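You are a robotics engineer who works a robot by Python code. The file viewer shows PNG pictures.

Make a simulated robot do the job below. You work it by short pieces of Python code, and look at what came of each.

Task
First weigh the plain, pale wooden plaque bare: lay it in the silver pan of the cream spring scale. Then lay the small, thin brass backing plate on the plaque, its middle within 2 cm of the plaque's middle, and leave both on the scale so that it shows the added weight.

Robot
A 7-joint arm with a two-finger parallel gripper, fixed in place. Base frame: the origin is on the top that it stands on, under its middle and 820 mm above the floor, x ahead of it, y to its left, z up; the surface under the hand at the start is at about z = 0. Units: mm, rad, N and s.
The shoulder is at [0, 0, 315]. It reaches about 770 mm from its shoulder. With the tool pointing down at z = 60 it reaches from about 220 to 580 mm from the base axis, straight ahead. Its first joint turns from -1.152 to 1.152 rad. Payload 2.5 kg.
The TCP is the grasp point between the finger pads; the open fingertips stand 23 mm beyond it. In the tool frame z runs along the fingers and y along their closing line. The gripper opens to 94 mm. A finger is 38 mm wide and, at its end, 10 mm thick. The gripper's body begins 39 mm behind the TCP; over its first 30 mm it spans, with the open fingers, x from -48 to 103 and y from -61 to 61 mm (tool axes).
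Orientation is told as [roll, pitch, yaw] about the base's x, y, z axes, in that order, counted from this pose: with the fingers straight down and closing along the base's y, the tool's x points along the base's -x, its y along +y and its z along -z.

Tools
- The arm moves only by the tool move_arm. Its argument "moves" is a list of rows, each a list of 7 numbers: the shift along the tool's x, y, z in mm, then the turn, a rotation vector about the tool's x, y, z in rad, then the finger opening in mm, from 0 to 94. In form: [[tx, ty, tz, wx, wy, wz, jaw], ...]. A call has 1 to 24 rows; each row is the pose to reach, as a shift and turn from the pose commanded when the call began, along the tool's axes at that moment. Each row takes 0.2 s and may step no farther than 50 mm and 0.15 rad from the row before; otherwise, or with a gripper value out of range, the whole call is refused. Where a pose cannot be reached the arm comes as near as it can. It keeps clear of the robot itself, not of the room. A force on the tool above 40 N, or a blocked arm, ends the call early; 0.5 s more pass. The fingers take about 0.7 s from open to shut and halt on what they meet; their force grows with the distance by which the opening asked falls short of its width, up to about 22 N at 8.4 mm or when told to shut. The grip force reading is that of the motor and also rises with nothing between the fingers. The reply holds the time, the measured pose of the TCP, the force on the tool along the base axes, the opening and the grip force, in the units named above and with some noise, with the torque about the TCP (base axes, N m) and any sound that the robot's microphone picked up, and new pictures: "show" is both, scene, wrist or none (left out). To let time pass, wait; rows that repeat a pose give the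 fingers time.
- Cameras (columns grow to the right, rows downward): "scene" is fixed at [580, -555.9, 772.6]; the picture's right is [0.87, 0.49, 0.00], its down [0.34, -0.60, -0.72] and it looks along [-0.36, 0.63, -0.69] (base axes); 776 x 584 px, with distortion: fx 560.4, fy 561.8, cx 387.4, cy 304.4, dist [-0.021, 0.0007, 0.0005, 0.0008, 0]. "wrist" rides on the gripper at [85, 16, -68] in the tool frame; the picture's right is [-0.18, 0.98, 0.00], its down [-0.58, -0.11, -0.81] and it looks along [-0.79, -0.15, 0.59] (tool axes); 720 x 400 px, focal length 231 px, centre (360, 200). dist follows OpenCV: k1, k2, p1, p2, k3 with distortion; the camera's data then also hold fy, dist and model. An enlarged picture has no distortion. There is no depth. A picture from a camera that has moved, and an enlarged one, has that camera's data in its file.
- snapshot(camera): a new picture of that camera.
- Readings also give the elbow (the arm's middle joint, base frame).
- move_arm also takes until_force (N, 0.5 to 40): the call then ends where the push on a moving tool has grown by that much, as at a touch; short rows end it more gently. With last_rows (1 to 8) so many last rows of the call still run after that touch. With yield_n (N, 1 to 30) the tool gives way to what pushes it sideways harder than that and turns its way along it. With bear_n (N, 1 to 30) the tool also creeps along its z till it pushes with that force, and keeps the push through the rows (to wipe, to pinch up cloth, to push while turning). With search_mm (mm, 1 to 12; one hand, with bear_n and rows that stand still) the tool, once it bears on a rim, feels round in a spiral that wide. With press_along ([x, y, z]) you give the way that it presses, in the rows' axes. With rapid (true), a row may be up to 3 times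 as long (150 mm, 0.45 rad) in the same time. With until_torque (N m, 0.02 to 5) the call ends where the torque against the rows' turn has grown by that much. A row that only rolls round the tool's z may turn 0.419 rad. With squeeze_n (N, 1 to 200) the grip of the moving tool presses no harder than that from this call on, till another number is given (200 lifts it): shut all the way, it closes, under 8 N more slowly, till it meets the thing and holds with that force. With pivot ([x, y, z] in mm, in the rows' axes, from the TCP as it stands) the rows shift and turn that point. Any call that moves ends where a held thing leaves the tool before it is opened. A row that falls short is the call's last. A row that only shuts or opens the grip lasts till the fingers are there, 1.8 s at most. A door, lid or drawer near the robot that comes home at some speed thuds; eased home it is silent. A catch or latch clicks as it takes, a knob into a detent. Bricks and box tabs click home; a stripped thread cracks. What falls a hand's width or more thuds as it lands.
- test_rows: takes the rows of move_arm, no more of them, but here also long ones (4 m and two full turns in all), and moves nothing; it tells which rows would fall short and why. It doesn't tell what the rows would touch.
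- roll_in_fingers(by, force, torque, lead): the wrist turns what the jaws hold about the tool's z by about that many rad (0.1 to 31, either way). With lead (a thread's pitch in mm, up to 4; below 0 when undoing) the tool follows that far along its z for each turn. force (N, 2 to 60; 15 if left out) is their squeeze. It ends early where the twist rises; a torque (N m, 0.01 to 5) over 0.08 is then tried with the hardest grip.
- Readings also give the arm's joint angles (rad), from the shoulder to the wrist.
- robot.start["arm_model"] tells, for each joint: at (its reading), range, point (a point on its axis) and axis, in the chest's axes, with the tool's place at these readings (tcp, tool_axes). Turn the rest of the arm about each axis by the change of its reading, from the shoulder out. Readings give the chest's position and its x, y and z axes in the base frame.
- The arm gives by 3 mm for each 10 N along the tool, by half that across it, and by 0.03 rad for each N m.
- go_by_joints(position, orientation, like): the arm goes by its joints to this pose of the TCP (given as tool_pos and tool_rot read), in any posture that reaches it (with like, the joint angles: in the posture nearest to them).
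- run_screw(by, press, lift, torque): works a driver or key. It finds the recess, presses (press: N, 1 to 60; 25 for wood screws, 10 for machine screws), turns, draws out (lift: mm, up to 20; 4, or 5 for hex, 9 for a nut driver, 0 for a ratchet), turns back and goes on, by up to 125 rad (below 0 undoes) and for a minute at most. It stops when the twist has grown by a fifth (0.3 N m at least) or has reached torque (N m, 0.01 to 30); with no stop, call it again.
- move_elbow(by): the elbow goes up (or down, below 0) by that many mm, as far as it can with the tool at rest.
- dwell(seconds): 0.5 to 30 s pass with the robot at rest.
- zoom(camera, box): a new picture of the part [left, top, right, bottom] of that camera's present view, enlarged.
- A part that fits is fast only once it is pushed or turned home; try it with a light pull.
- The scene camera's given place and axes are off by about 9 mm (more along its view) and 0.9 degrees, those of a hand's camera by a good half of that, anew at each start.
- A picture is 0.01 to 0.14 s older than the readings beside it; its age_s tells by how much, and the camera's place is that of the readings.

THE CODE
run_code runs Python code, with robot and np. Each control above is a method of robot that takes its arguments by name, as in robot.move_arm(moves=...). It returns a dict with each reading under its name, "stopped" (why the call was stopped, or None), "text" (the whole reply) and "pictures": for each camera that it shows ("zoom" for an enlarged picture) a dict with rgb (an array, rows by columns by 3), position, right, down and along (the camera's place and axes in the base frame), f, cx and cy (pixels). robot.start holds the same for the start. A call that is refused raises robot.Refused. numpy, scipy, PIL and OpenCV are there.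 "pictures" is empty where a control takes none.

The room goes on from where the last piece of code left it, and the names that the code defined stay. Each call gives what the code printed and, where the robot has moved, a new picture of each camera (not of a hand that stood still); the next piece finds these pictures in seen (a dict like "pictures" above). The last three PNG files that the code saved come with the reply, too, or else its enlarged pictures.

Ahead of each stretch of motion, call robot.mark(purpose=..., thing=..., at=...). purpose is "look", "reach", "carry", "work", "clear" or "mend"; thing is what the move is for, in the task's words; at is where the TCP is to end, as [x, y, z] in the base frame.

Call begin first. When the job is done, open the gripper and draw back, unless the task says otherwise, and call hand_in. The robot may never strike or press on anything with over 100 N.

Request:
begin()

```text
The code runs in /workdir/runs/start0.
time_s: 0.0
tool_pos: [218.5, 273.5, 425.7]
tool_rot: [-0.001, -0.001, -0.001]
force: [0.5, -0.2, 0.2]
ft_torque: [0.0, -0.01, -0.02]
finger_gap: 94.1
grip_force: 0.0
joint angles: [-0.864, 0.073, 0.033, 1.639, -0.002, 1.431, 0.897]
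elbow: [30.6, 38.6, 611.7]
chest position: [-0.1, 0.1, 315.2]
chest axes: [[1.0, 0.0, 0.0], [0.0, 1.0, 0.0], [0.0, 0.0, 1.0]]
at 0 s; pictures: scene, wrist
```

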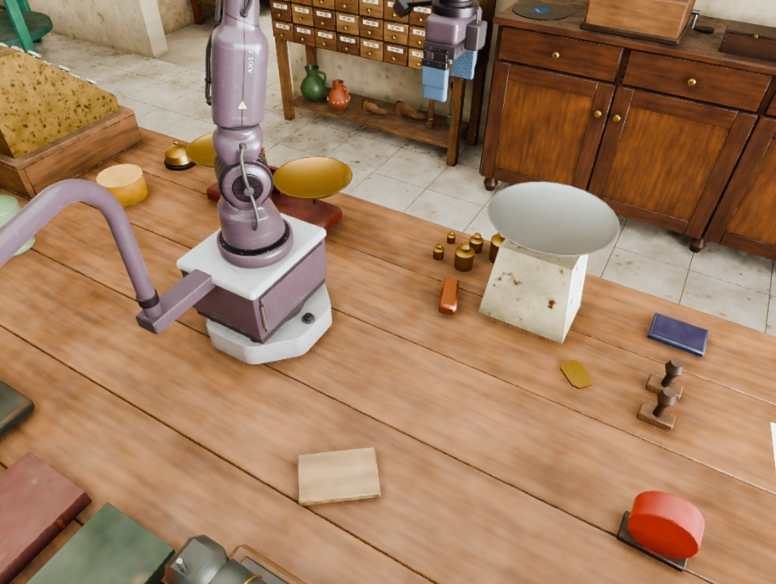

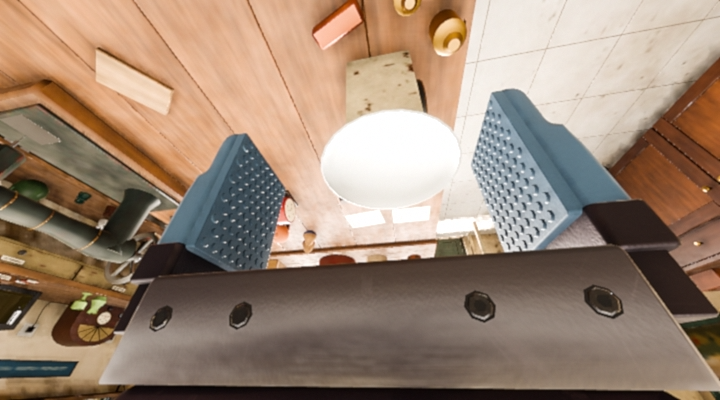

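```python
from PIL import Image
import cv2
print(robot.start.keys())
for k,v in robot.start['pictures'].items():
    print(k,{a:b for a,b in v.items() if a!='rgb'})
print(robot.start['arm_model'])
Z={}
for n,b in dict(plaque=[280,425,400,525],plate=[535,340,620,410],scale=[455,165,645,355]).items():
    r=robot.zoom(camera='scene',box=b)
    p=r['pictures']['zoom'];Z[n]=p
    print(n,p['rgb'].shape,{a:b for a,b in p.items() if a!='rgb'})
    Image.fromarray(p['rgb']).save(n+'.png')
```

```text
dict_keys(['stopped', 'text', 'time_s', 'tool_pos', 'tool_rot', 'force', 'ft_torque', 'finger_gap', 'grip_force', 'joint angles', 'elbow', 'chest position', 'chest axes', 'pictures', 'arm_model'])
scene {'position': array([ 580. , -555.9,  772.6]), 'right': array([0.8699, 0.4932, 0.    ]), 'down': array([ 0.3397, -0.5991, -0.725 ]), 'along': array([-0.3576,  0.6307, -0.6887]), 'f': 560.4, 'cx': 387.4, 'cy': 304.4, 'fy': 561.8, 'dist': array([-0.021 ,  0.0007,  0.0005,  0.0008,  0.    ]), 'model': 'radial', 'age_s': 0.024}
wrist {'position': array([132.6, 289.2, 495.1]), 'right': array([1.829e-01, 9.831e-01, 9.000e-04]), 'down': array([ 0.5817, -0.109 ,  0.8061]), 'along': array([ 0.7926, -0.147 , -0.5918]), 'f': 230.7, 'cx': 360.0, 'cy': 200.0, 'age_s': 0.023}
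{'at': [-0.86411, 0.07261, 0.03316, 1.63799, -0.00244, 1.431, 0.89745], 'range': [[-1.11701, 1.11701], [-1.46608, 2.05949], [-2.56563, 2.56563], [0.03491, 2.56563], [-2.86234, 2.86234], [-2.00713, 2.00713], [-3.00197, 3.00197]], 'point': [[0.0, 0.0, -115.0], [0.0, 0.0, 0.0], [4.2, 5.0, 89.8], [31.2, 37.9, 297.2], [92.9, 115.2, 311.0], [218.8, 273.1, 282.5], [218.8, 273.1, 218.5]], 'axis': [[0.0, 0.0, -1.0], [-0.7605, 0.6493, 0.0], [0.0471, 0.0552, 0.9974], [-0.7816, 0.6238, 0.0024], [0.6174, 0.7742, -0.1394], [-0.7818, 0.6235, -0.0001], [0.0001, 0.0, -1.0]], 'slides': [False, False, False, False, False, False, False], 'tcp': [218.8, 273.1, 111.5], 'tool_axes': [[-1.0, -0.0001, -0.0001], [-0.0001, 1.0, 0.0], [0.0001, 0.0, -1.0]]}
plaque (584, 776, 3) {'position': array([ 580. , -555.9,  772.6]), 'right': array([0.8699, 0.4932, 0.    ]), 'down': array([ 0.3397, -0.5991, -0.725 ]), 'along': array([-0.3576,  0.6307, -0.6887]), 'f': 3254.9, 'cx': 664.6, 'cy': -699.1, 'age_s': 0.024}
plate (584, 776, 3) {'position': array([ 580. , -555.9,  772.6]), 'right': array([0.8699, 0.4932, 0.    ]), 'down': array([ 0.3397, -0.5991, -0.725 ]), 'along': array([-0.3576,  0.6307, -0.6887]), 'f': 4662.7, 'cx': -1197.4, 'cy': -295.8, 'age_s': 0.024}
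scale (584, 776, 3) {'position': array([ 580. , -555.9,  772.6]), 'right': array([0.8699, 0.4932, 0.    ]), 'down': array([ 0.3397, -0.5991, -0.725 ]), 'along': array([-0.3576,  0.6307, -0.6887]), 'f': 1717.0, 'cx': -112.2, 'cy': 428.4, 'age_s': 0.024}
at 0 s; pictures: plaque.png, plate.png, scale.png
```

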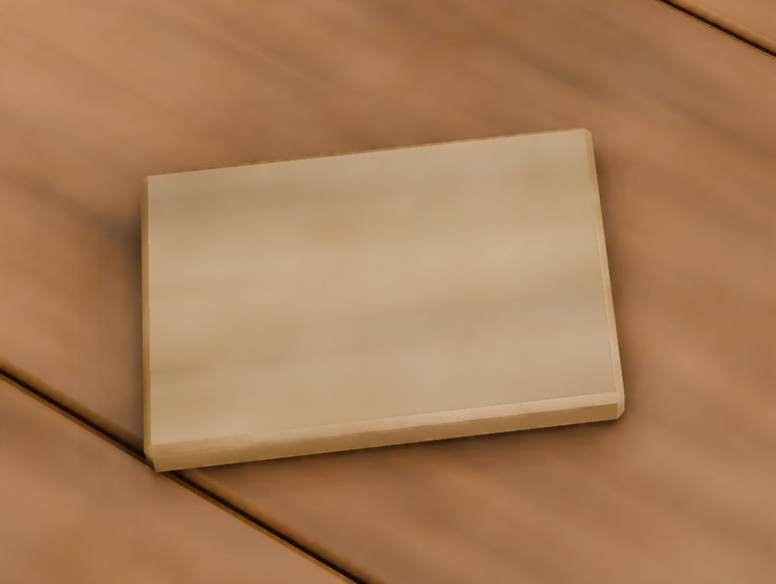

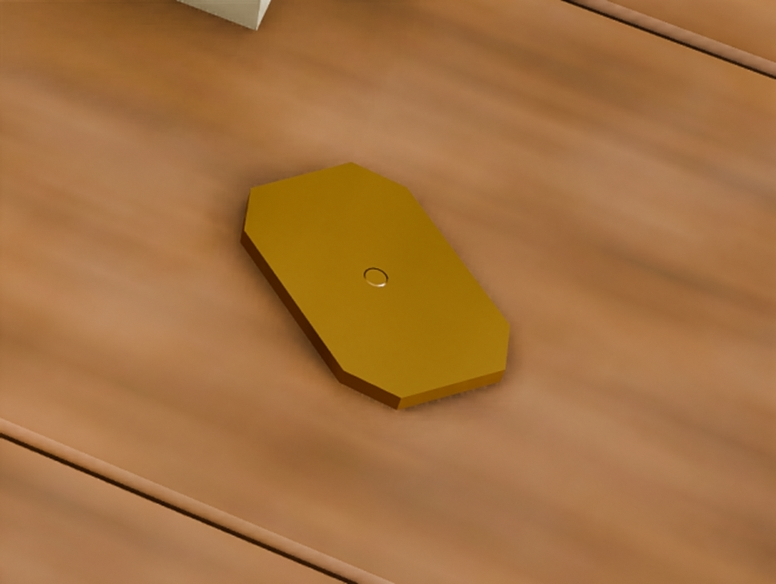

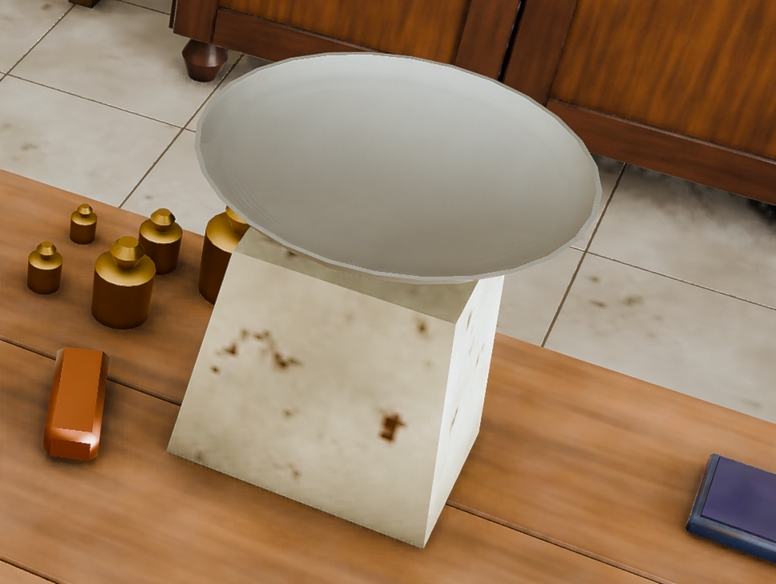

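```python
def ray(p,u,v):
    if 'dist' in p:
        K=np.array([[p['f'],0,p['cx']],[0,p['fy'],p['cy']],[0,0,1]])
        x,y=cv2.undistortPoints(np.array([[[u,v]]],float),K,np.array(p['dist']))[0,0]
    else:
        x=(u-p['cx'])/p['f'];y=(v-p['cy'])/p['f']
    d=np.array(p['right'])*x+np.array(p['down'])*y+np.array(p['along'])
    return np.array(p['position']),d/np.linalg.norm(d)
def onz(p,u,v,z=0):
    o,d=ray(p,u,v);return o+d*(z-o[2])/d[2]
def proj(p,P):
    q=np.array(P)-p['position'];z=q@p['along']
    return np.stack([p['cx']+p['f']*(q@p['right'])/z,p['cy']+p['f']*(q@p['down'])/z],-1)
def tri(*rs):
    A=0;b=0
    for o,d in rs:
        M=np.eye(3)-np.outer(d,d);A=A+M;b=b+M@o
    P=np.linalg.solve(A,b)
    return P,[np.linalg.norm(np.cross(P-o,d)) for o,d in rs]
np.set_printoptions(precision=2,suppress=True)
for uv in [(148,177),(586,128),(617,393),(151,445)]: print('plaque top',onz(Z['plaque'],*uv,12))
for uv in [(157,471),(619,418)]: print('plaque bot',onz(Z['plaque'],*uv,0))
for uv in [(251,187),(352,162),(406,187),(510,325),(505,370),(401,398),(343,371),(244,230),(376,277)]: print('plate',onz(Z['plate'],*uv,3))
for uv in [(167,451),(424,547),(481,428)]: print('scale',onz(Z['scale'],*uv,0))
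for n,b in dict(wplaque=[70,30,200,130],wscale=[300,30,480,230],wall=[280,0,480,110]).items():
    r=robot.zoom(camera='wrist',box=b)
    p=r['pictures']['zoom'];Z[n]=p
    print(n,p['rgb'].shape,{a:b for a,b in p.items() if a!='rgb'})
    Image.fromarray(p['rgb']).save(n+'.png')
```

```text
plaque top [ 232.14 -219.28   12.  ]
plaque top [ 325.33 -149.38   12.  ]
plaque top [ 370.79 -211.1    12.  ]
plaque top [ 277.34 -279.97   12.  ]
plaque bot [ 277.95 -280.48    0.  ]
plaque bot [ 371.34 -211.29    0.  ]
plate [527.4  171.48   3.  ]
plate [544.37 189.28   3.  ]
plate [556.54 188.     3.  ]
plate [586.05 161.08   3.  ]
plate [588.27 148.61   3.  ]
plate [571.45 130.66   3.  ]
plate [558.99 131.71   3.  ]
plate [529.68 158.91   3.  ]
plate [557.91 160.03   3.  ]
scale [345.78 221.98   0.  ]
scale [514.66 221.47   0.  ]
scale [515.88 343.16   0.  ]
wplaque (400, 720, 3) {'position': array([132.6, 289.2, 495.1]), 'right': array([0.18, 0.98, 0.  ]), 'down': array([ 0.58, -0.11,  0.81]), 'along': array([ 0.79, -0.15, -0.59]), 'f': 922.7, 'cx': 1260.0, 'cy': 680.0, 'age_s': 0.023}
wscale (400, 720, 3) {'position': array([132.6, 289.2, 495.1]), 'right': array([0.18, 0.98, 0.  ]), 'down': array([ 0.58, -0.11,  0.81]), 'along': array([ 0.79, -0.15, -0.59]), 'f': 461.4, 'cx': 300.0, 'cy': 340.0, 'age_s': 0.023}
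wall (400, 720, 3) {'position': array([132.6, 289.2, 495.1]), 'right': array([0.18, 0.98, 0.  ]), 'down': array([ 0.58, -0.11,  0.81]), 'along': array([ 0.79, -0.15, -0.59]), 'f': 830.5, 'cx': 288.0, 'cy': 720.0, 'age_s': 0.023}
at 0 s; pictures: wplaque.png, wscale.png, wall.png
```

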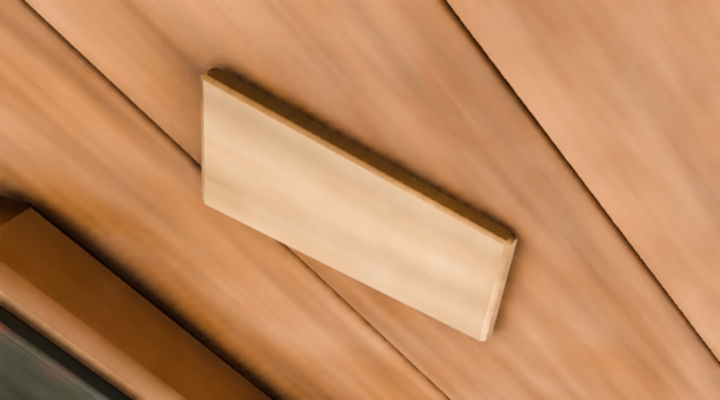

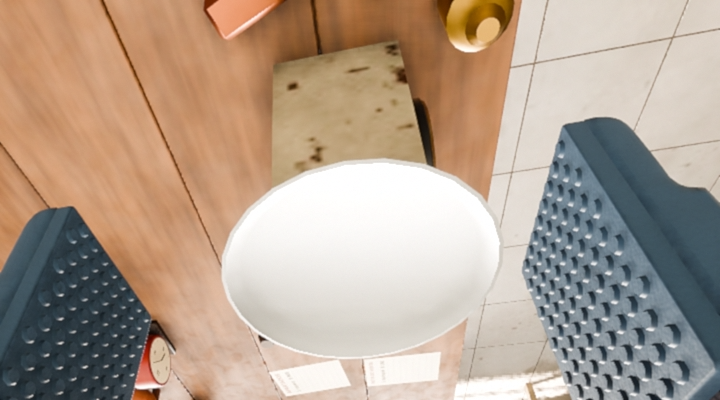

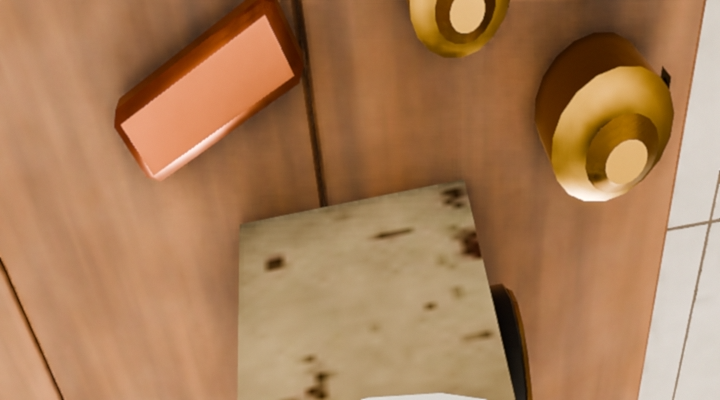

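```python
from scipy.optimize import least_squares
for uv in [(204,79),(503,243),(481,339),(205,203)]: print('plaque top w',onz(Z['wplaque'],*uv,12))
for uv in [(240,223),(465,182)]: print('scale w',onz(Z['wall'],*uv,0))
rimS=[(195,140),(203,108),(241,77),(320,54),(400,55),(480,75),(545,107),(585,148),(601,190),(592,226),(560,255),(510,274),(440,284),(370,277),(300,255),(240,217),(205,175)]
rimW=[(223,262),(232,228),(263,195),(305,171),(345,161),(385,159),(425,164),(458,177),(485,202),(499,230),(502,255),(492,286),(470,315),(435,339),(395,354),(350,359),(305,353),(266,338),(240,314),(226,288)]
def res(x):
    out=[]
    for p,l in ((Z['scale'],rimS),(Z['wscale'],rimW)):
        for uv in l:
            P=onz(p,*uv,x[2]);out.append(np.hypot(*(P[:2]-x[:2]))-x[3])
    return out
s=least_squares(res,[430,280,200,100]);print(s.x,np.array(res(s.x)))
for p,l in ((Z['scale'],rimS),(Z['wscale'],rimW)):
  for z in (170,180,190,200,210):
    P=np.array([onz(p,*uv,z)[:2] for uv in l],np.float32)
    print(z,cv2.fitEllipse(P))
```

```text
plaque top w [ 220.93 -229.88   12.  ]
plaque top w [ 314.59 -158.01   12.  ]
plaque top w [ 362.2  -218.99   12.  ]
plaque top w [ 267.91 -292.08   12.  ]
scale w [332.58 225.33   0.  ]
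scale w [334.74 348.38   0.  ]
[430.07 286.07 217.75 115.18] [-4.21 -2.93 -4.32 -4.25 -4.23 -5.07 -3.9  -4.66 -3.41 -2.32 -2.27 -2.63
 -0.84 -0.97 -2.05 -4.51 -5.08  1.99  3.89  3.18  3.58  2.96  2.61  3.34
  3.59  2.14  1.59  2.18  2.11  3.45  4.26  5.45  4.25  2.13  2.78  0.89
  1.31]
170 ((417.8961486816406, 357.3206787109375), (240.86407470703125, 244.44322204589844), 41.01313400268555)
180 ((420.5862121582031, 342.1659851074219), (236.8670196533203, 240.38673400878906), 41.01300811767578)
190 ((423.2762756347656, 327.0113220214844), (232.86993408203125, 236.3302459716797), 41.013126373291016)
200 ((425.96636962890625, 311.8566589355469), (228.8728485107422, 232.27378845214844), 41.01314163208008)
210 ((428.65643310546875, 296.70196533203125), (224.87576293945312, 228.21730041503906), 41.013099670410156)
170 ((481.79168701171875, 285.94512939453125), (273.9861755371094, 279.8858337402344), 103.00639343261719)
180 ((471.0506591796875, 286.0452575683594), (265.5584411621094, 271.276611328125), 103.00640106201172)
190 ((460.3096008300781, 286.1453552246094), (257.1306457519531, 262.6673889160156), 103.00637817382812)
200 ((449.56854248046875, 286.2454833984375), (248.7029266357422, 254.05816650390625), 103.00636291503906)
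210 ((438.8274841308594, 286.3456115722656), (240.27517700195312, 245.44894409179688), 103.00654602050781)
at 0 s; pictures: none, as the robot has not moved
```

```python
for n,b in dict(grip0=[400,10,510,110],base=[165,150,345,370]).items():
    r=robot.zoom(camera='scene',box=b)
    p=r['pictures']['zoom'];Z[n]=p
    Image.fromarray(p['rgb']).save(n+'.png')
W0=robot.start['pictures']['wrist'];S0=robot.start['pictures']['scene']
Image.fromarray(W0['rgb']).resize((1440,800),Image.LANCZOS).save('w0.png')
```

```text
at 0 s; pictures: grip0.png, base.png, w0.png
```

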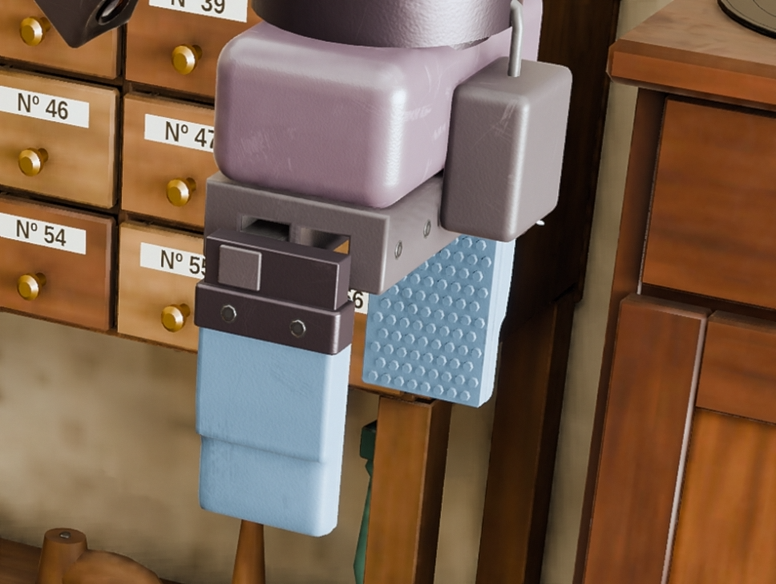

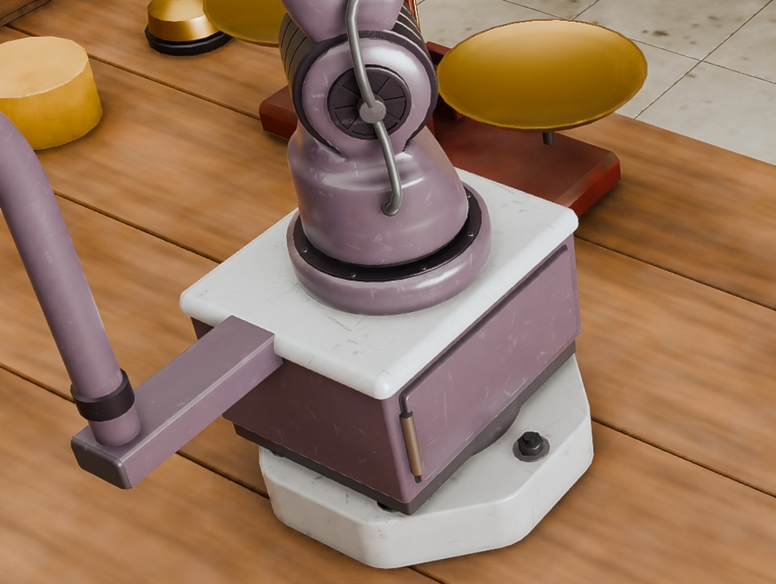

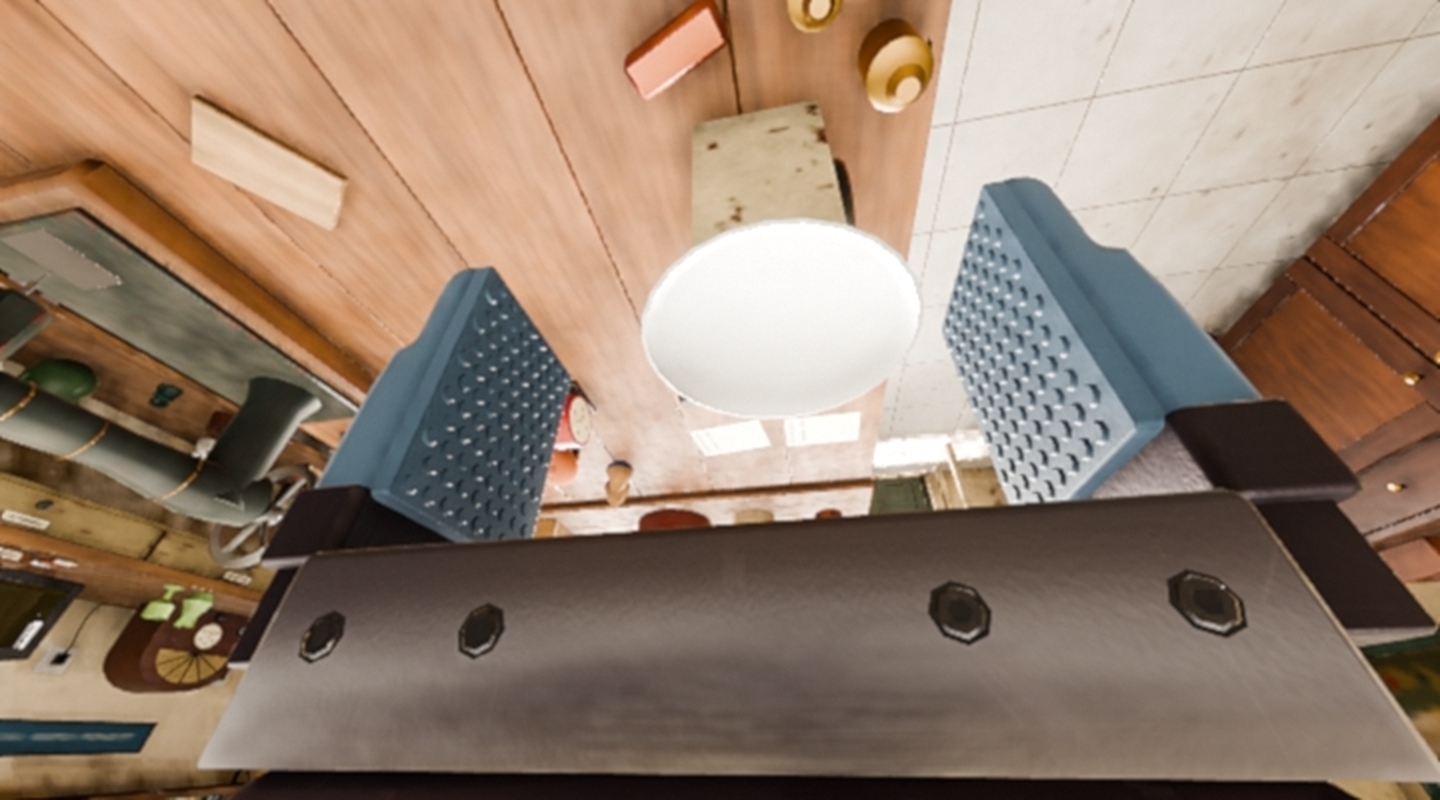

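```python
from scipy.spatial.transform import Rotation as Rot, Slerp
R0=np.diag([-1.,1,-1])
def RM(rpy): return Rot.from_euler('xyz',rpy).as_matrix()@R0
st=robot.start
cmdP=np.array(st['tool_pos'],float);cmdR=RM([0,0,0])
cmdP=np.array([218.7,273.3,426.1])
for y in (-57,-47,47,57):
  for x in (19,-19):
    P=np.array(st['tool_pos'])+RM(st['tool_rot'])@[x,y,23]
    print(x,y,proj(Z['grip0'],P),2*proj(W0,P))
def row(P,R,j):
    return [*map(float,cmdR.T@(np.array(P)-cmdP)),*map(float,Rot.from_matrix(cmdR.T@R).as_rotvec()),float(j)]
d=np.radians
t=robot.test_rows(moves=[row([296,-220,120],RM([0,0,d(37)]),94),row([296,-220,25],RM([0,0,d(37)]),94),row([400,100,320],RM([0,0,d(37)]),94),row([430,286,300],RM([0,0,d(37)]),94),row([430,286,215],RM([0,0,d(37)]),94),row([430,286,300],RM([0,0,d(37)]),94),row([530,110,300],RM([0,0,d(47)]),94),row([555,160,100],RM([0,0,d(47)]),94),row([555,160,24],RM([0,0,d(47)]),94)])
print(t['text'])
```

```text
19 -57 [180.21 513.04] [488.69 292.27]
-19 -57 [306.47 542.44] [557.08 382.93]
19 -47 [196.93 499.71] [524.62 286.61]
-19 -47 [322.54 528.68] [586.33 379.33]
19 47 [343.2 383.1] [911.95 225.67]
-19 47 [462.95 408.52] [892.53 341.67]
19 57 [357.69 371.56] [959.28 218.23]
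-19 57 [476.84 396.63] [928.84 337.2 ]
every row is in reach
at 0 s; pictures: scene, wrist
```

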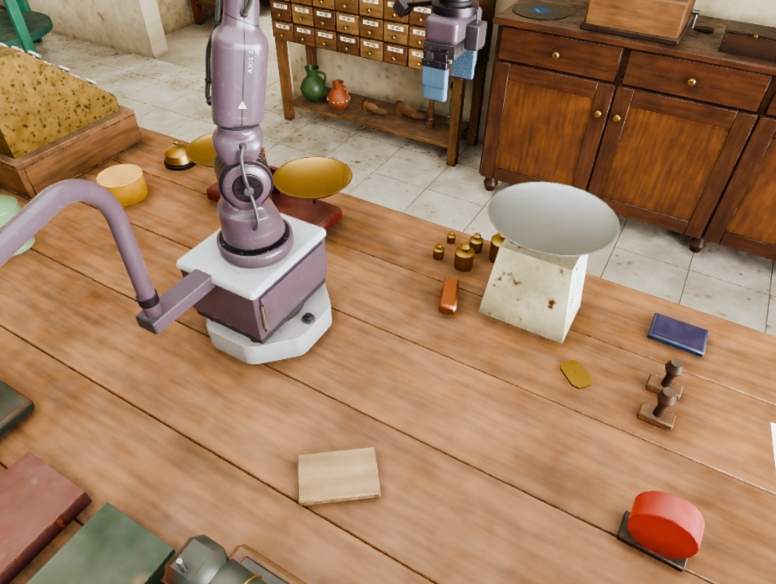

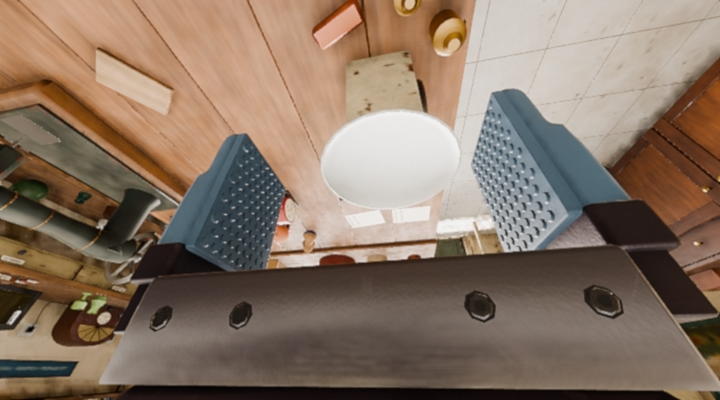

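```python
def corr(p,c):
    q=dict(p);B=np.stack([p['right'],p['down'],p['along']],1)
    U,_,Vt=np.linalg.svd(B);B=U@Vt
    q['position']=p['position']+B@c[:3]
    B2=B@Rot.from_rotvec(np.radians(c[3:6])).as_matrix()
    q['right'],q['down'],q['along']=B2.T
    return q
def tp(r,x): return np.array(r['tool_pos'])+RM(r['tool_rot'])@np.array(x,float)
def rect(c,a,L,W,z):
    u=np.array([np.cos(a),np.sin(a)]);v=np.array([-u[1],u[0]])
    return [np.r_[np.array(c)+su*u*L/2+sv*v*W/2,z] for su,sv in ((-1,1),(1,1),(1,-1),(-1,-1))]
st0=dict(tool_pos=cmdP.copy(),tool_rot=[0,0,0])
# known points: (cam, pic, P, uv, sigma px)
known=[('s',Z['grip0'],tp(st0,[19,47,23]),(362,381),3),('s',Z['grip0'],tp(st0,[-19,47,23]),(481,407),3),
('s',Z['grip0'],tp(st0,[19,-57,23]),(198,510),4),('s',Z['grip0'],tp(st0,[-19,-57,23]),(326,539),4),
('w',W0,tp(st,[19,-47,23]),(246,133),3),('w',W0,tp(st,[-19,-47,23]),(286.5,189),3),
('w',W0,tp(st,[19,47,23]),(491.5,93),3),('w',W0,tp(st,[-19,47,23]),(471.5,164),3)]
plq=[('s',Z['plaque'],[(148,177),(586,130),(615,393),(151,445)],3),('w',Z['wplaque'],[(205,79),(503,243),(481,339),(206,203)],3)]
rims=[('s',Z['scale'],rimS),('w',Z['wscale'],rimW)]
extra=[]
def resid(x):
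    C={'s':x[0:6],'w':x[6:12]}
    o=[*(x[0:6]/[7,7,15,.7,.7,.7]),*(x[6:12]/[4,4,15,.4,.4,.4])]
    for c,p,P,uv,s in known: o+=list((proj(corr(p,C[c]),P)-uv)/s)
    cs=rect(x[12:14],np.radians(x[14]),x[15],x[16],x[17])
    for c,p,l,s in plq:
        for P,uv in zip(cs,l):
            if uv is not None:o+=list((proj(corr(p,C[c]),P)-uv)/s)
    for c,p,l in rims:
        q=corr(p,C[c])
        for uv in l:o.append((np.hypot(*(onz(q,*uv,x[20])[:2]-x[18:20]))-x[21])/2)
    o+=list((onz(corr(Z['scale'],C['s']),167,451)-onz(corr(Z['wall'],C['w']),240,223))[:2]/1.5)
    for f in extra:o+=list(f(x,C))
    return np.array(o)
x0=np.r_[np.zeros(12),300,-215,37,116,76,12,430,286,218,112]
def solve():
    global X
    s=least_squares(resid,x0);X=s.x
    sd=np.sqrt(np.diag(np.linalg.inv(s.jac.T@s.jac)))
    for n,a,b in (('scene',0,6),('wrist',6,12),('plaque',12,18),('pan',18,22)):print(n,X[a:b],sd[a:b])
    print(s.fun)
solve()
print(onz(corr(Z['plate'],X[:6]),376,277,3.5))
```

```text
scene [-0.47 -1.18 -1.44 -0.14 -0.16 -0.35] [4.3  4.02 4.58 0.22 0.25 0.25]
wrist [-2.54 -0.69 22.07  0.04 -0.25 -0.04] [0.88 0.84 1.01 0.25 0.27 0.27]
plaque [ 301.68 -218.13   36.97  115.62   75.69   12.79] [3.02 3.37 0.39 0.76 0.83 2.2 ]
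pan [428.14 279.06 220.91 110.86] [1.53 1.6  1.   0.61]
[-0.07 -0.17 -0.1  -0.21 -0.22 -0.5  -0.63 -0.17  1.47  0.11 -0.63 -0.1
 -0.03 -0.29  0.21 -0.22  0.11  0.05 -0.34  0.36  0.36 -0.32  0.22  0.08
 -0.27 -0.62 -0.53  0.89  0.23 -0.06 -0.68  0.13  0.23 -0.17  0.17  0.16
 -0.18 -0.27  0.56  0.54 -0.26  0.21 -0.05 -0.29  0.03  0.78  0.16  0.25
  0.27 -0.19  0.25 -0.38 -0.07  0.19 -0.01 -0.31  0.58  0.64  0.34 -0.57
 -0.57 -0.38  0.48  0.13  0.32  0.04 -0.12  0.23  0.35 -0.36 -0.68 -0.46
 -0.59 -0.04  0.3   0.89  0.44 -0.41 -0.01 -0.86 -0.67  0.28  0.16]
[555.83 159.26   3.5 ]
at 0 s; pictures: none, as the robot has not moved
```

```python
from math import comb
def bez(pts,n=400):
    pts=np.array(pts,float);k=len(pts)-1;t=np.linspace(0,1,n)[:,None]
    return sum(comb(k,i)*t**i*(1-t)**(k-i)*pts[i] for i in range(k+1))
cmdJ=94
def plan(curve,R,j,vmax=42,nmin=2,rspan=(0,1),jspan=(0,1),ramp=.25):
    s=np.r_[0,np.cumsum(np.linalg.norm(np.diff(curve,axis=0),axis=1))]
    rv=Rot.from_matrix(cmdR.T@R).as_rotvec()
    tt=np.linspace(0,1,1001);v=np.minimum(1,np.minimum(tt,1-tt)/ramp);F=np.r_[0,np.cumsum((v[1:]+v[:-1])/2)];F/=F[-1]
    for n in range(nmin,25):
        f=np.interp(np.arange(1,n+1)/n,tt,F);rows=[]
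        for u in f:
            P=np.array([np.interp(u*s[-1],s,curve[:,i]) for i in range(3)])
            a=np.clip((u-rspan[0])/(rspan[1]-rspan[0]),0,1);b=np.clip((u-jspan[0])/(jspan[1]-jspan[0]),0,1)
            rows.append(row(P,cmdR@Rot.from_rotvec(rv*a).as_matrix(),cmdJ+(j-cmdJ)*b))
        A=np.diff(np.vstack([np.zeros(7),rows]),axis=0)
        if np.linalg.norm(A[:,:3],axis=1).max()<=vmax and np.linalg.norm(A[:,3:6],axis=1).max()<=.14:return rows
    raise ValueError('too long %f'%s[-1])
def go(pts,R=None,j=None,curve=None,pk={},**kw):
    global cmdP,cmdR,cmdJ,last
    R=cmdR if R is None else R;j=cmdJ if j is None else j
    c=bez([cmdP]+list(pts)) if curve is None else curve
    rows=plan(c,R,j,**pk)
    r=robot.move_arm(moves=rows,**kw);last=r
    cmdP=c[-1].copy() if r['stopped'] is None else np.array(r['tool_pos'],float)
    cmdR=R;cmdJ=j
    print(len(rows),'rows');print(r['text'])
    return r
def zm(n,cam,b):
    p=robot.zoom(camera=cam,box=[int(a) for a in b])['pictures']['zoom'];Z[n]=p
    Image.fromarray(p['rgb']).save(n+'.png');return p
robot.mark(purpose='reach',thing='wooden plaque',at=[301.7,-218.1,85])
r1=go([[370,60,400],[301.7,-218.1,290],[301.7,-218.1,85]],RM([0,0,d(37)]),94,pk=dict(vmax=46,rspan=(0,.9)),show='both')
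zm('w1','wrist',[220,20,500,200]);zm('s1','scene',[270,380,420,520])
```

```text
20 rows
time_s: 4.5
tool_pos: [302.7, -217.8, 86.4]
tool_rot: [-0.003, 0.004, 0.643]
force: [-0.2, 0.5, 0.3]
ft_torque: [-0.03, 0.03, 0.02]
finger_gap: 94.1
grip_force: 0.0
joint angles: [0.356, 0.768, -0.318, 1.972, 0.489, 0.473, -1.67]
elbow: [210.8, -87.1, 513.3]
joints allow a turn about the tool's z of: [5.236, -2.443]
chest position: [-0.1, 0.1, 315.2]
chest axes: [[1.0, 0.0, 0.0], [0.0, 1.0, 0.0], [0.0, 0.0, 1.0]]
at 4 s; pictures: scene, wrist, w1.png, s1.png
```

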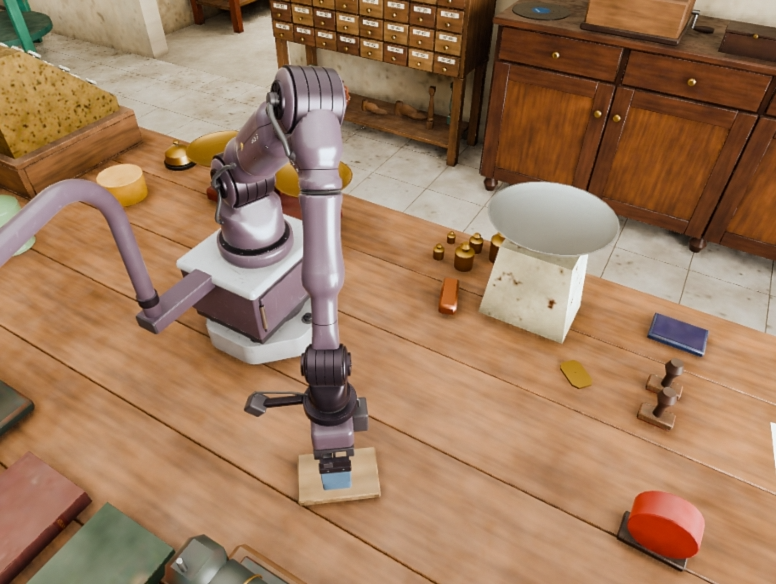

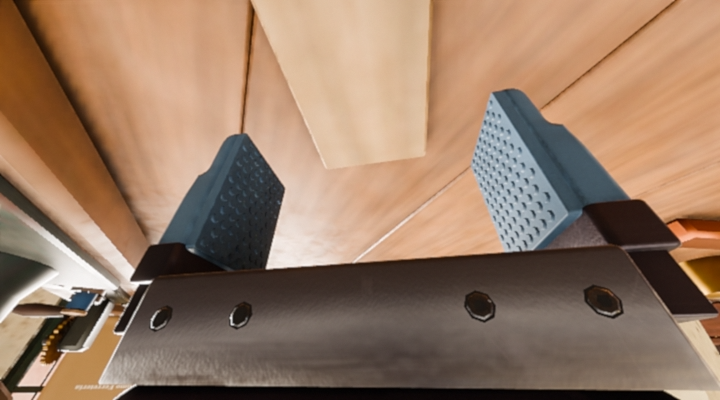

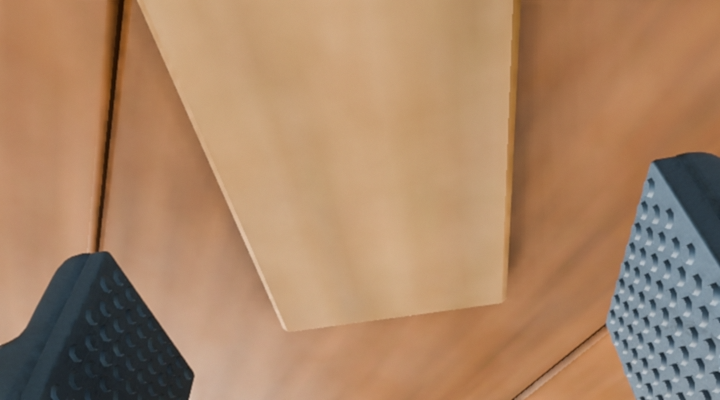

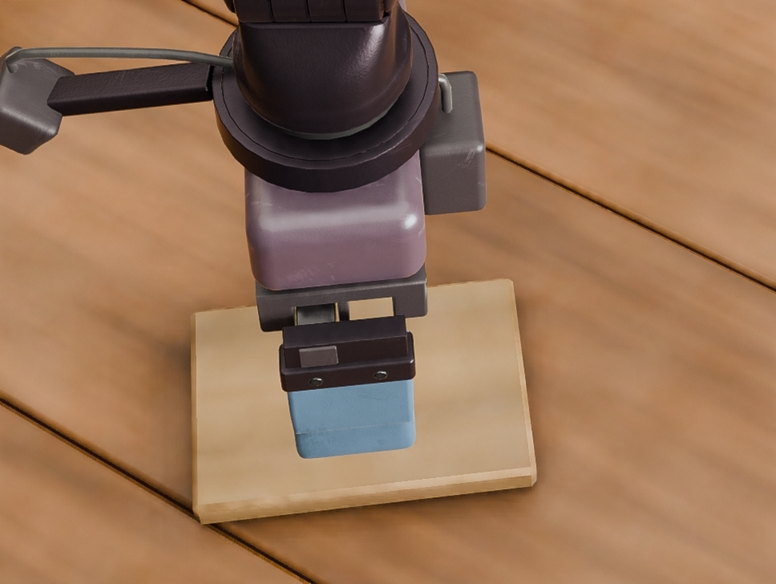

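```python
q=corr(Z['w1'],X[6:12])
for uv in [(287,330),(501,302),(143,2),(512,2)]:
    P=onz(q,*uv,12.5);print(P,RM(r1['tool_rot']).T@(P-r1['tool_pos']))
print([proj(corr(Z['s1'],X[:6]),tp(r1,[x,-57,23])) for x in (19,-19)])
plq.append(('w',Z['w1'],[None,(501,302),(288,330),None],2))
known+= [('s',Z['s1'],tp(r1,[19,-57,23]),(296,461),4),('s',Z['s1'],tp(r1,[-19,-57,23]),(416,448),4)]
def e1(x,C):
    q=corr(Z['w1'],C['w']);a=np.radians(x[14]);v=np.array([-np.sin(a),np.cos(a)])
    return [((onz(q,142,2,x[17])[:2]-x[12:14])@v+x[16]/2)/.6,((onz(q,512,2,x[17])[:2]-x[12:14])@v-x[16]/2)/.6]
extra.append(e1)
solve()
q=corr(Z['plaque'],X[:6])
for uv,z in [((145,457),10),((624,402),10),((157,471),0),((617,419),0),((154,458),10),((617,404),10)]:
    P=onz(q,*uv,z);print(P,RM([0,0,d(X[14])]).T@(P-np.r_[X[12:14],0]))
```

```text
[ 371.71 -216.12   12.5 ] [-56.54 -39.81  73.79]
[ 327.41 -156.42   12.5 ] [-56.87  34.52  73.57]
[ 293.75 -274.79   12.5 ] [ 41.04 -40.02  74.19]
[ 260.48 -206.67   12.5 ] [26.82 34.45 73.9 ]
[array([304.18, 472.66]), array([420.39, 459.96])]
scene [ 0.78  1.08 -5.71 -0.13 -0.16 -0.6 ] [3.55 3.5  1.35 0.21 0.24 0.1 ]
wrist [-2.75 -0.82 21.97 -0.16 -0.12 -0.1 ] [0.67 0.78 0.95 0.17 0.13 0.15]
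plaque [ 305.   -220.     37.15  116.04   75.54   11.2 ] [0.75 0.76 0.26 0.68 0.61 1.05]
pan [429.8  279.49 221.08 111.39] [0.85 0.98 0.9  0.44]
[ 0.11  0.15 -0.38 -0.19 -0.24 -0.86 -0.69 -0.21  1.46 -0.39 -0.3  -0.25
  0.11 -0.09  0.1   0.1   0.17 -0.17 -0.49  0.23  0.33 -0.54  0.18 -0.13
 -0.25 -0.69 -0.6   0.77  0.69 -0.08 -0.4   0.16  0.16  0.17 -0.71  0.57
  0.15 -0.19  0.09 -0.09 -0.17 -0.1   0.6   0.5  -0.07 -0.05  0.09 -0.4
  0.34 -0.15 -0.3   0.44  0.05  0.72  0.04  0.16  0.29 -0.09  0.36 -0.34
 -0.12  0.08 -0.14 -0.41  0.56  0.71  0.48 -0.42 -0.48 -0.48  0.43  0.14
  0.37  0.11 -0.05  0.28  0.36 -0.4  -0.75 -0.55 -0.66 -0.06  0.36  1.03
  0.57 -0.35 -0.04 -0.97 -0.8   0.55 -0.48  0.03 -0.16]
[ 281.68 -288.09   10.  ] [ 59.71 -40.19 -10.  ]
[ 376.9  -215.66   10.  ] [-59.93 -39.96 -10.  ]
[ 282.56 -286.02    0.  ] [ 57.76 -39.07   0.  ]
[ 375.02 -216.03    0.  ] [-58.21 -39.13   0.  ]
[ 283.76 -287.18   10.  ] [ 57.5  -40.72 -10.  ]
[ 375.65 -217.01   10.  ] [-58.12 -40.29 -10.  ]
at 4 s; pictures: none, as the robot has not moved
```

```python
robot.mark(purpose='reach',thing='wooden plaque',at=[304.5,-220.1,25])
r2=go([[304.5,-220.1,65],[304.5,-220.1,50],[304.5,-220.1,25]],RM([0,0,d(37.2)]),94,pk=dict(vmax=16,ramp=.4),show='wrist')
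Image.fromarray(r2['pictures']['wrist']['rgb']).save('pre.png')
if r2['stopped'] is None and np.linalg.norm(r2['force'])<3:
    r3=robot.move_arm(moves=[[0,0,0,0,0,0,68]]);cmdJ=68;print(r3['text'])
zm('s2','scene',[270,400,420,520])
```

```text
7 rows
time_s: 6.2
tool_pos: [304.5, -220.7, 33.1]
tool_rot: [0.022, 0.002, 0.651]
force: [-2.1, 0.2, 23.2]
ft_torque: [0.94, 0.67, 0.03]
finger_gap: 94.1
grip_force: 0.1
joint angles: [0.429, 0.927, -0.236, 1.892, 0.511, 0.405, -1.703]
elbow: [232.1, -109.8, 474.8]
joints allow a turn about the tool's z of: [5.236, -2.618]
chest position: [-0.1, 0.1, 315.2]
chest axes: [[1.0, 0.0, 0.0001], [0.0, 1.0, -0.0001], [-0.0001, 0.0001, 1.0]]
at 6 s; pictures: scene, wrist, pre.png, s2.png
```

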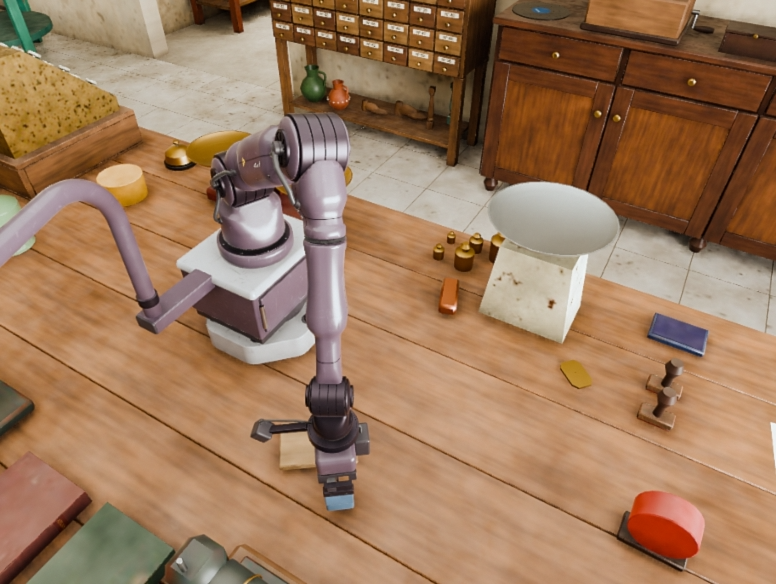

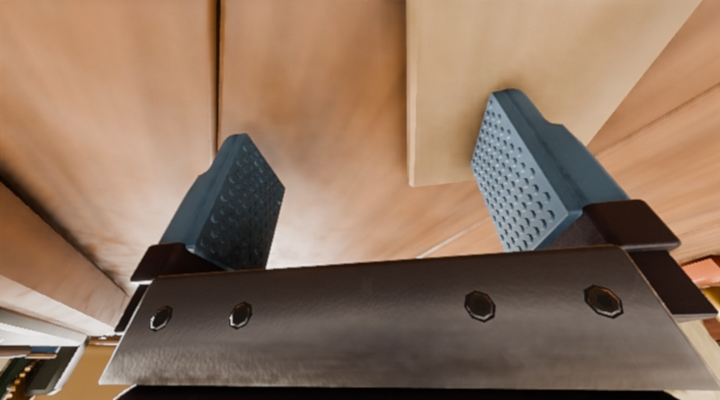

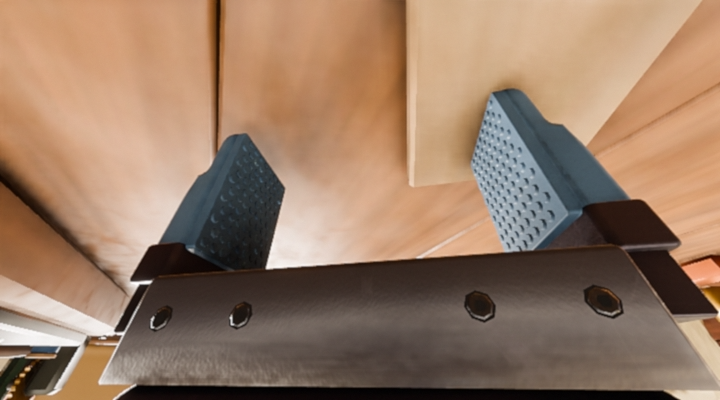

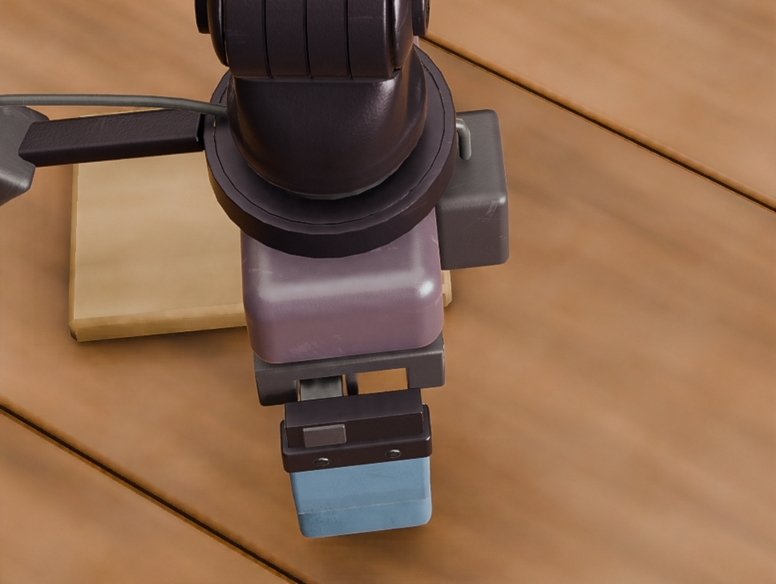

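```python
q=corr(Z['s2'],X[:6]);Ry=RM([0,0,d(37.2)])
for uv,z in [((75,320),11.5),((77,163),11.5),((244,304),11.5),((77,341),0),((245,326),0),((449,305),0)]:
    P=onz(q,*uv,z);print(P,Ry.T@(P-[305,-220,0]))
q=corr(seen['wrist'],X[6:12])
for uv,z in [((415,186),11.5),((420,2),11.5),((470,181),11.5),((590,144),11.5),((699,2),11.5)]:
    P=onz(q,*uv,z);print(P,Ry.T@(P-[305,-220,0]))
zm('w2','wrist',[370,0,720,200]);zm('s2b','scene',[255,395,385,490])
```

```text
[ 222.84 -253.67   11.5 ] [ 85.81  22.85 -11.5 ]
[ 187.82 -207.74   11.5 ] [ 85.93  80.62 -11.5 ]
[ 265.21 -222.45   11.5 ] [ 33.17  22.1  -11.5 ]
[ 222.54 -254.62    0.  ] [86.61 22.28  0.  ]
[ 265.24 -223.6     0.  ] [33.84 21.17  0.  ]
[ 317.13 -184.69    0.  ] [-31.01  20.79  -0.  ]
[ 314.92 -184.45   11.5 ] [-29.4   22.32 -11.5 ]
[ 252.61 -230.67   11.5 ] [ 48.18  23.17 -11.5 ]
[ 299.23 -160.82   11.5 ] [-31.19  50.63 -11.5 ]
[ 258.19 -132.08   11.5 ] [-15.87  98.33 -11.5 ]
[ 218.92 -162.78   11.5 ] [ 33.97  97.62 -11.5 ]
at 6 s; pictures: w2.png, s2b.png
```

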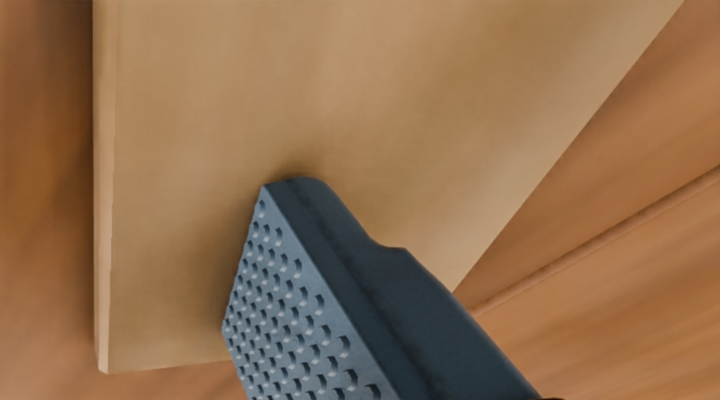

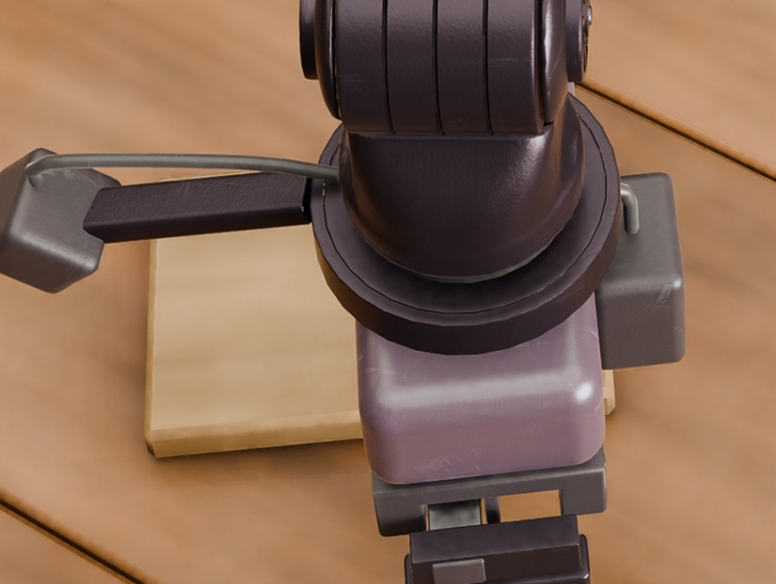

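```python
T=np.array([305,-220,0])+Ry@[27.8,60.2,0];print(T)
robot.mark(purpose='mend',thing='wooden plaque',at=[float(T[0]),float(T[1]),50])
r3=go([[304.5,-220.1,60],[304.5,-220.1,78],[T[0],T[1],78],[T[0],T[1],50]],RM([0,0,d(37.0)]),94,pk=dict(vmax=24,ramp=.3),show='both')
zm('w3','wrist',[200,0,560,200]);zm('s3','scene',[255,385,385,490])
```

```text
[ 246.46 -188.86    0.  ]
7 rows
time_s: 7.9
tool_pos: [247.9, -189.5, 51.0]
tool_rot: [-0.001, 0.004, 0.651]
force: [0.1, -0.7, -0.3]
ft_torque: [0.01, 0.03, 0.02]
finger_gap: 94.1
grip_force: 0.1
joint angles: [0.496, 0.778, -0.166, 2.185, 0.552, 0.215, -1.806]
elbow: [201.7, -113.4, 508.7]
joints allow a turn about the tool's z of: [5.411, -2.618]
chest position: [-0.1, 0.1, 315.2]
chest axes: [[1.0, 0.0, 0.0], [0.0, 1.0, 0.0], [0.0, 0.0, 1.0]]
at 8 s; pictures: scene, wrist, w3.png, s3.png
```

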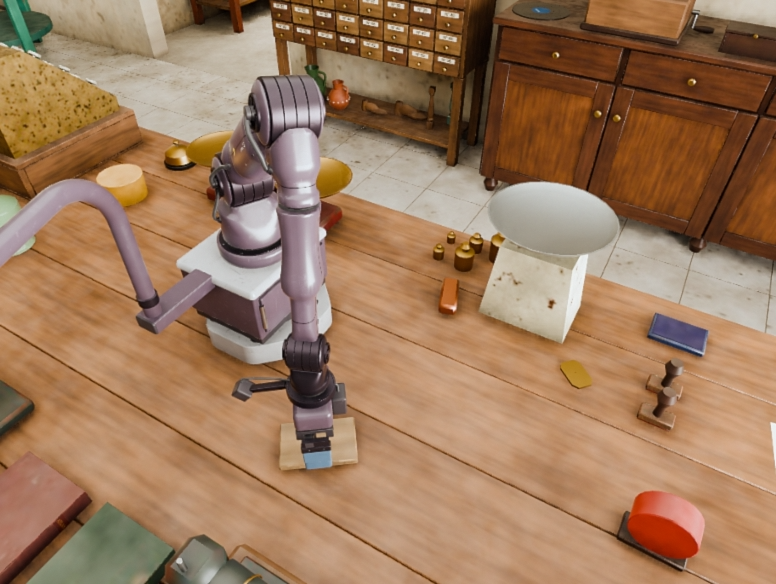

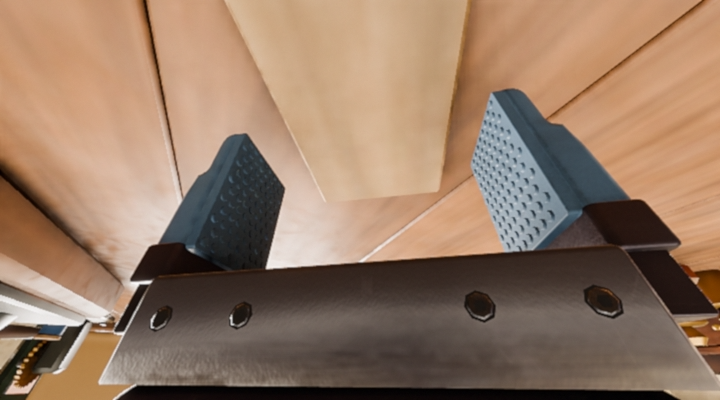

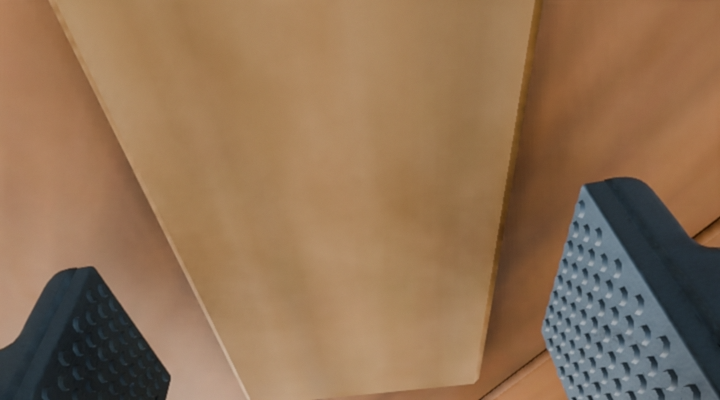

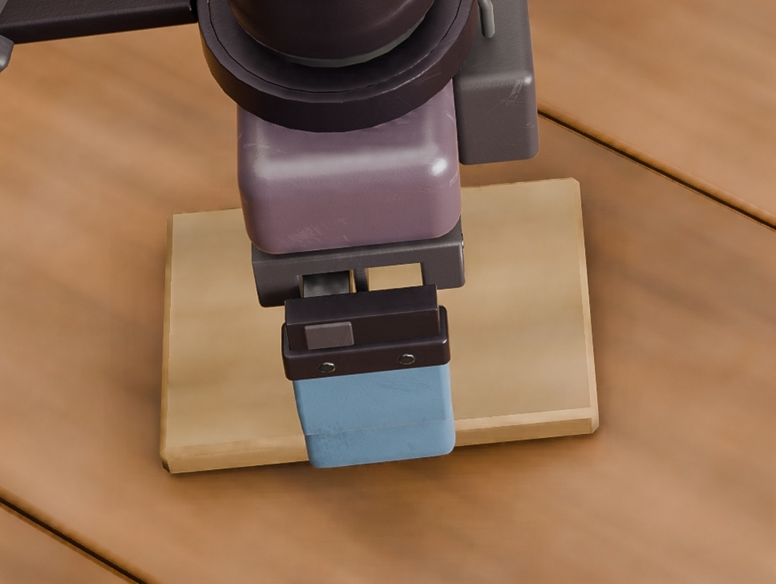

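```python
q=corr(Z['s3'],X[:6])
cs=np.array([onz(q,*uv,11.5) for uv in [(173,214),(573,179),(590,407),(167,447)]]);c=cs.mean(0);print(cs,c)
q=corr(Z['w3'],X[6:12])
for uv in [(57,2),(249,398),(475,383),(533,2)]:
    P=onz(q,*uv,11.5);print(RM(r3['tool_rot']).T@(P-r3['tool_pos']))
assert np.linalg.norm(c[:2]-T[:2])<2.5
robot.mark(purpose='reach',thing='wooden plaque',at=[246.2,-188.8,25.5])
r4=go([[246.2,-188.8,25]],None,94,pk=dict(vmax=10,ramp=.3),until_force=6,show='wrist')
Image.fromarray(r4['pictures']['wrist']['rgb']).save('pre.png')
if r4['stopped'] is None and np.linalg.norm(r4['force'])<3:
    r5=robot.move_arm(moves=[[0,0,0,0,0,0,68]]);cmdJ=68;print(r5['text'])
zm('s4','scene',[255,385,385,490])
```

```text
[[ 176.78 -192.45   11.5 ]
 [ 270.66 -123.45   11.5 ]
 [ 315.41 -184.66   11.5 ]
 [ 222.14 -253.36   11.5 ]] [ 246.25 -188.48   11.5 ]
[ 54.6  -34.97  39.75]
[-53.22 -37.35  39.32]
[-58.45  38.68  39.23]
[40.62 39.9  39.62]
4 rows
time_s: 9.4
tool_pos: [245.9, -189.6, 26.3]
tool_rot: [-0.001, 0.004, 0.651]
force: [0.2, -0.6, 0.5]
ft_torque: [-0.03, -0.02, 0.02]
finger_gap: 94.1
grip_force: 0.1
joint angles: [0.55, 0.862, -0.108, 2.155, 0.557, 0.148, -1.822]
elbow: [206.4, -130.4, 487.7]
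joints allow a turn about the tool's z of: [5.411, -2.793]
chest position: [-0.1, 0.1, 315.2]
chest axes: [[1.0, 0.0, 0.0], [0.0, 1.0, 0.0], [0.0, 0.0, 1.0]]
time_s: 10.0
tool_pos: [245.9, -189.6, 26.3]
tool_rot: [-0.002, 0.003, 0.643]
force: [-0.9, 0.2, 0.5]
mean force: [-0.05, 0.08, 0.16]
ft_torque: [-0.02, 0.0, -0.02]
finger_gap: 79.2
grip_force: 21.4
joint angles: [0.55, 0.862, -0.11, 2.154, 0.56, 0.15, -1.817]
elbow: [206.4, -130.4, 487.7]
joints allow a turn about the tool's z of: [5.411, -2.793]
chest position: [-0.1, 0.1, 315.2]
chest axes: [[1.0, 0.0, 0.0], [0.0, 1.0, 0.0], [0.0, 0.0, 1.0]]
at 10 s; pictures: scene, wrist, pre.png, s4.png
```

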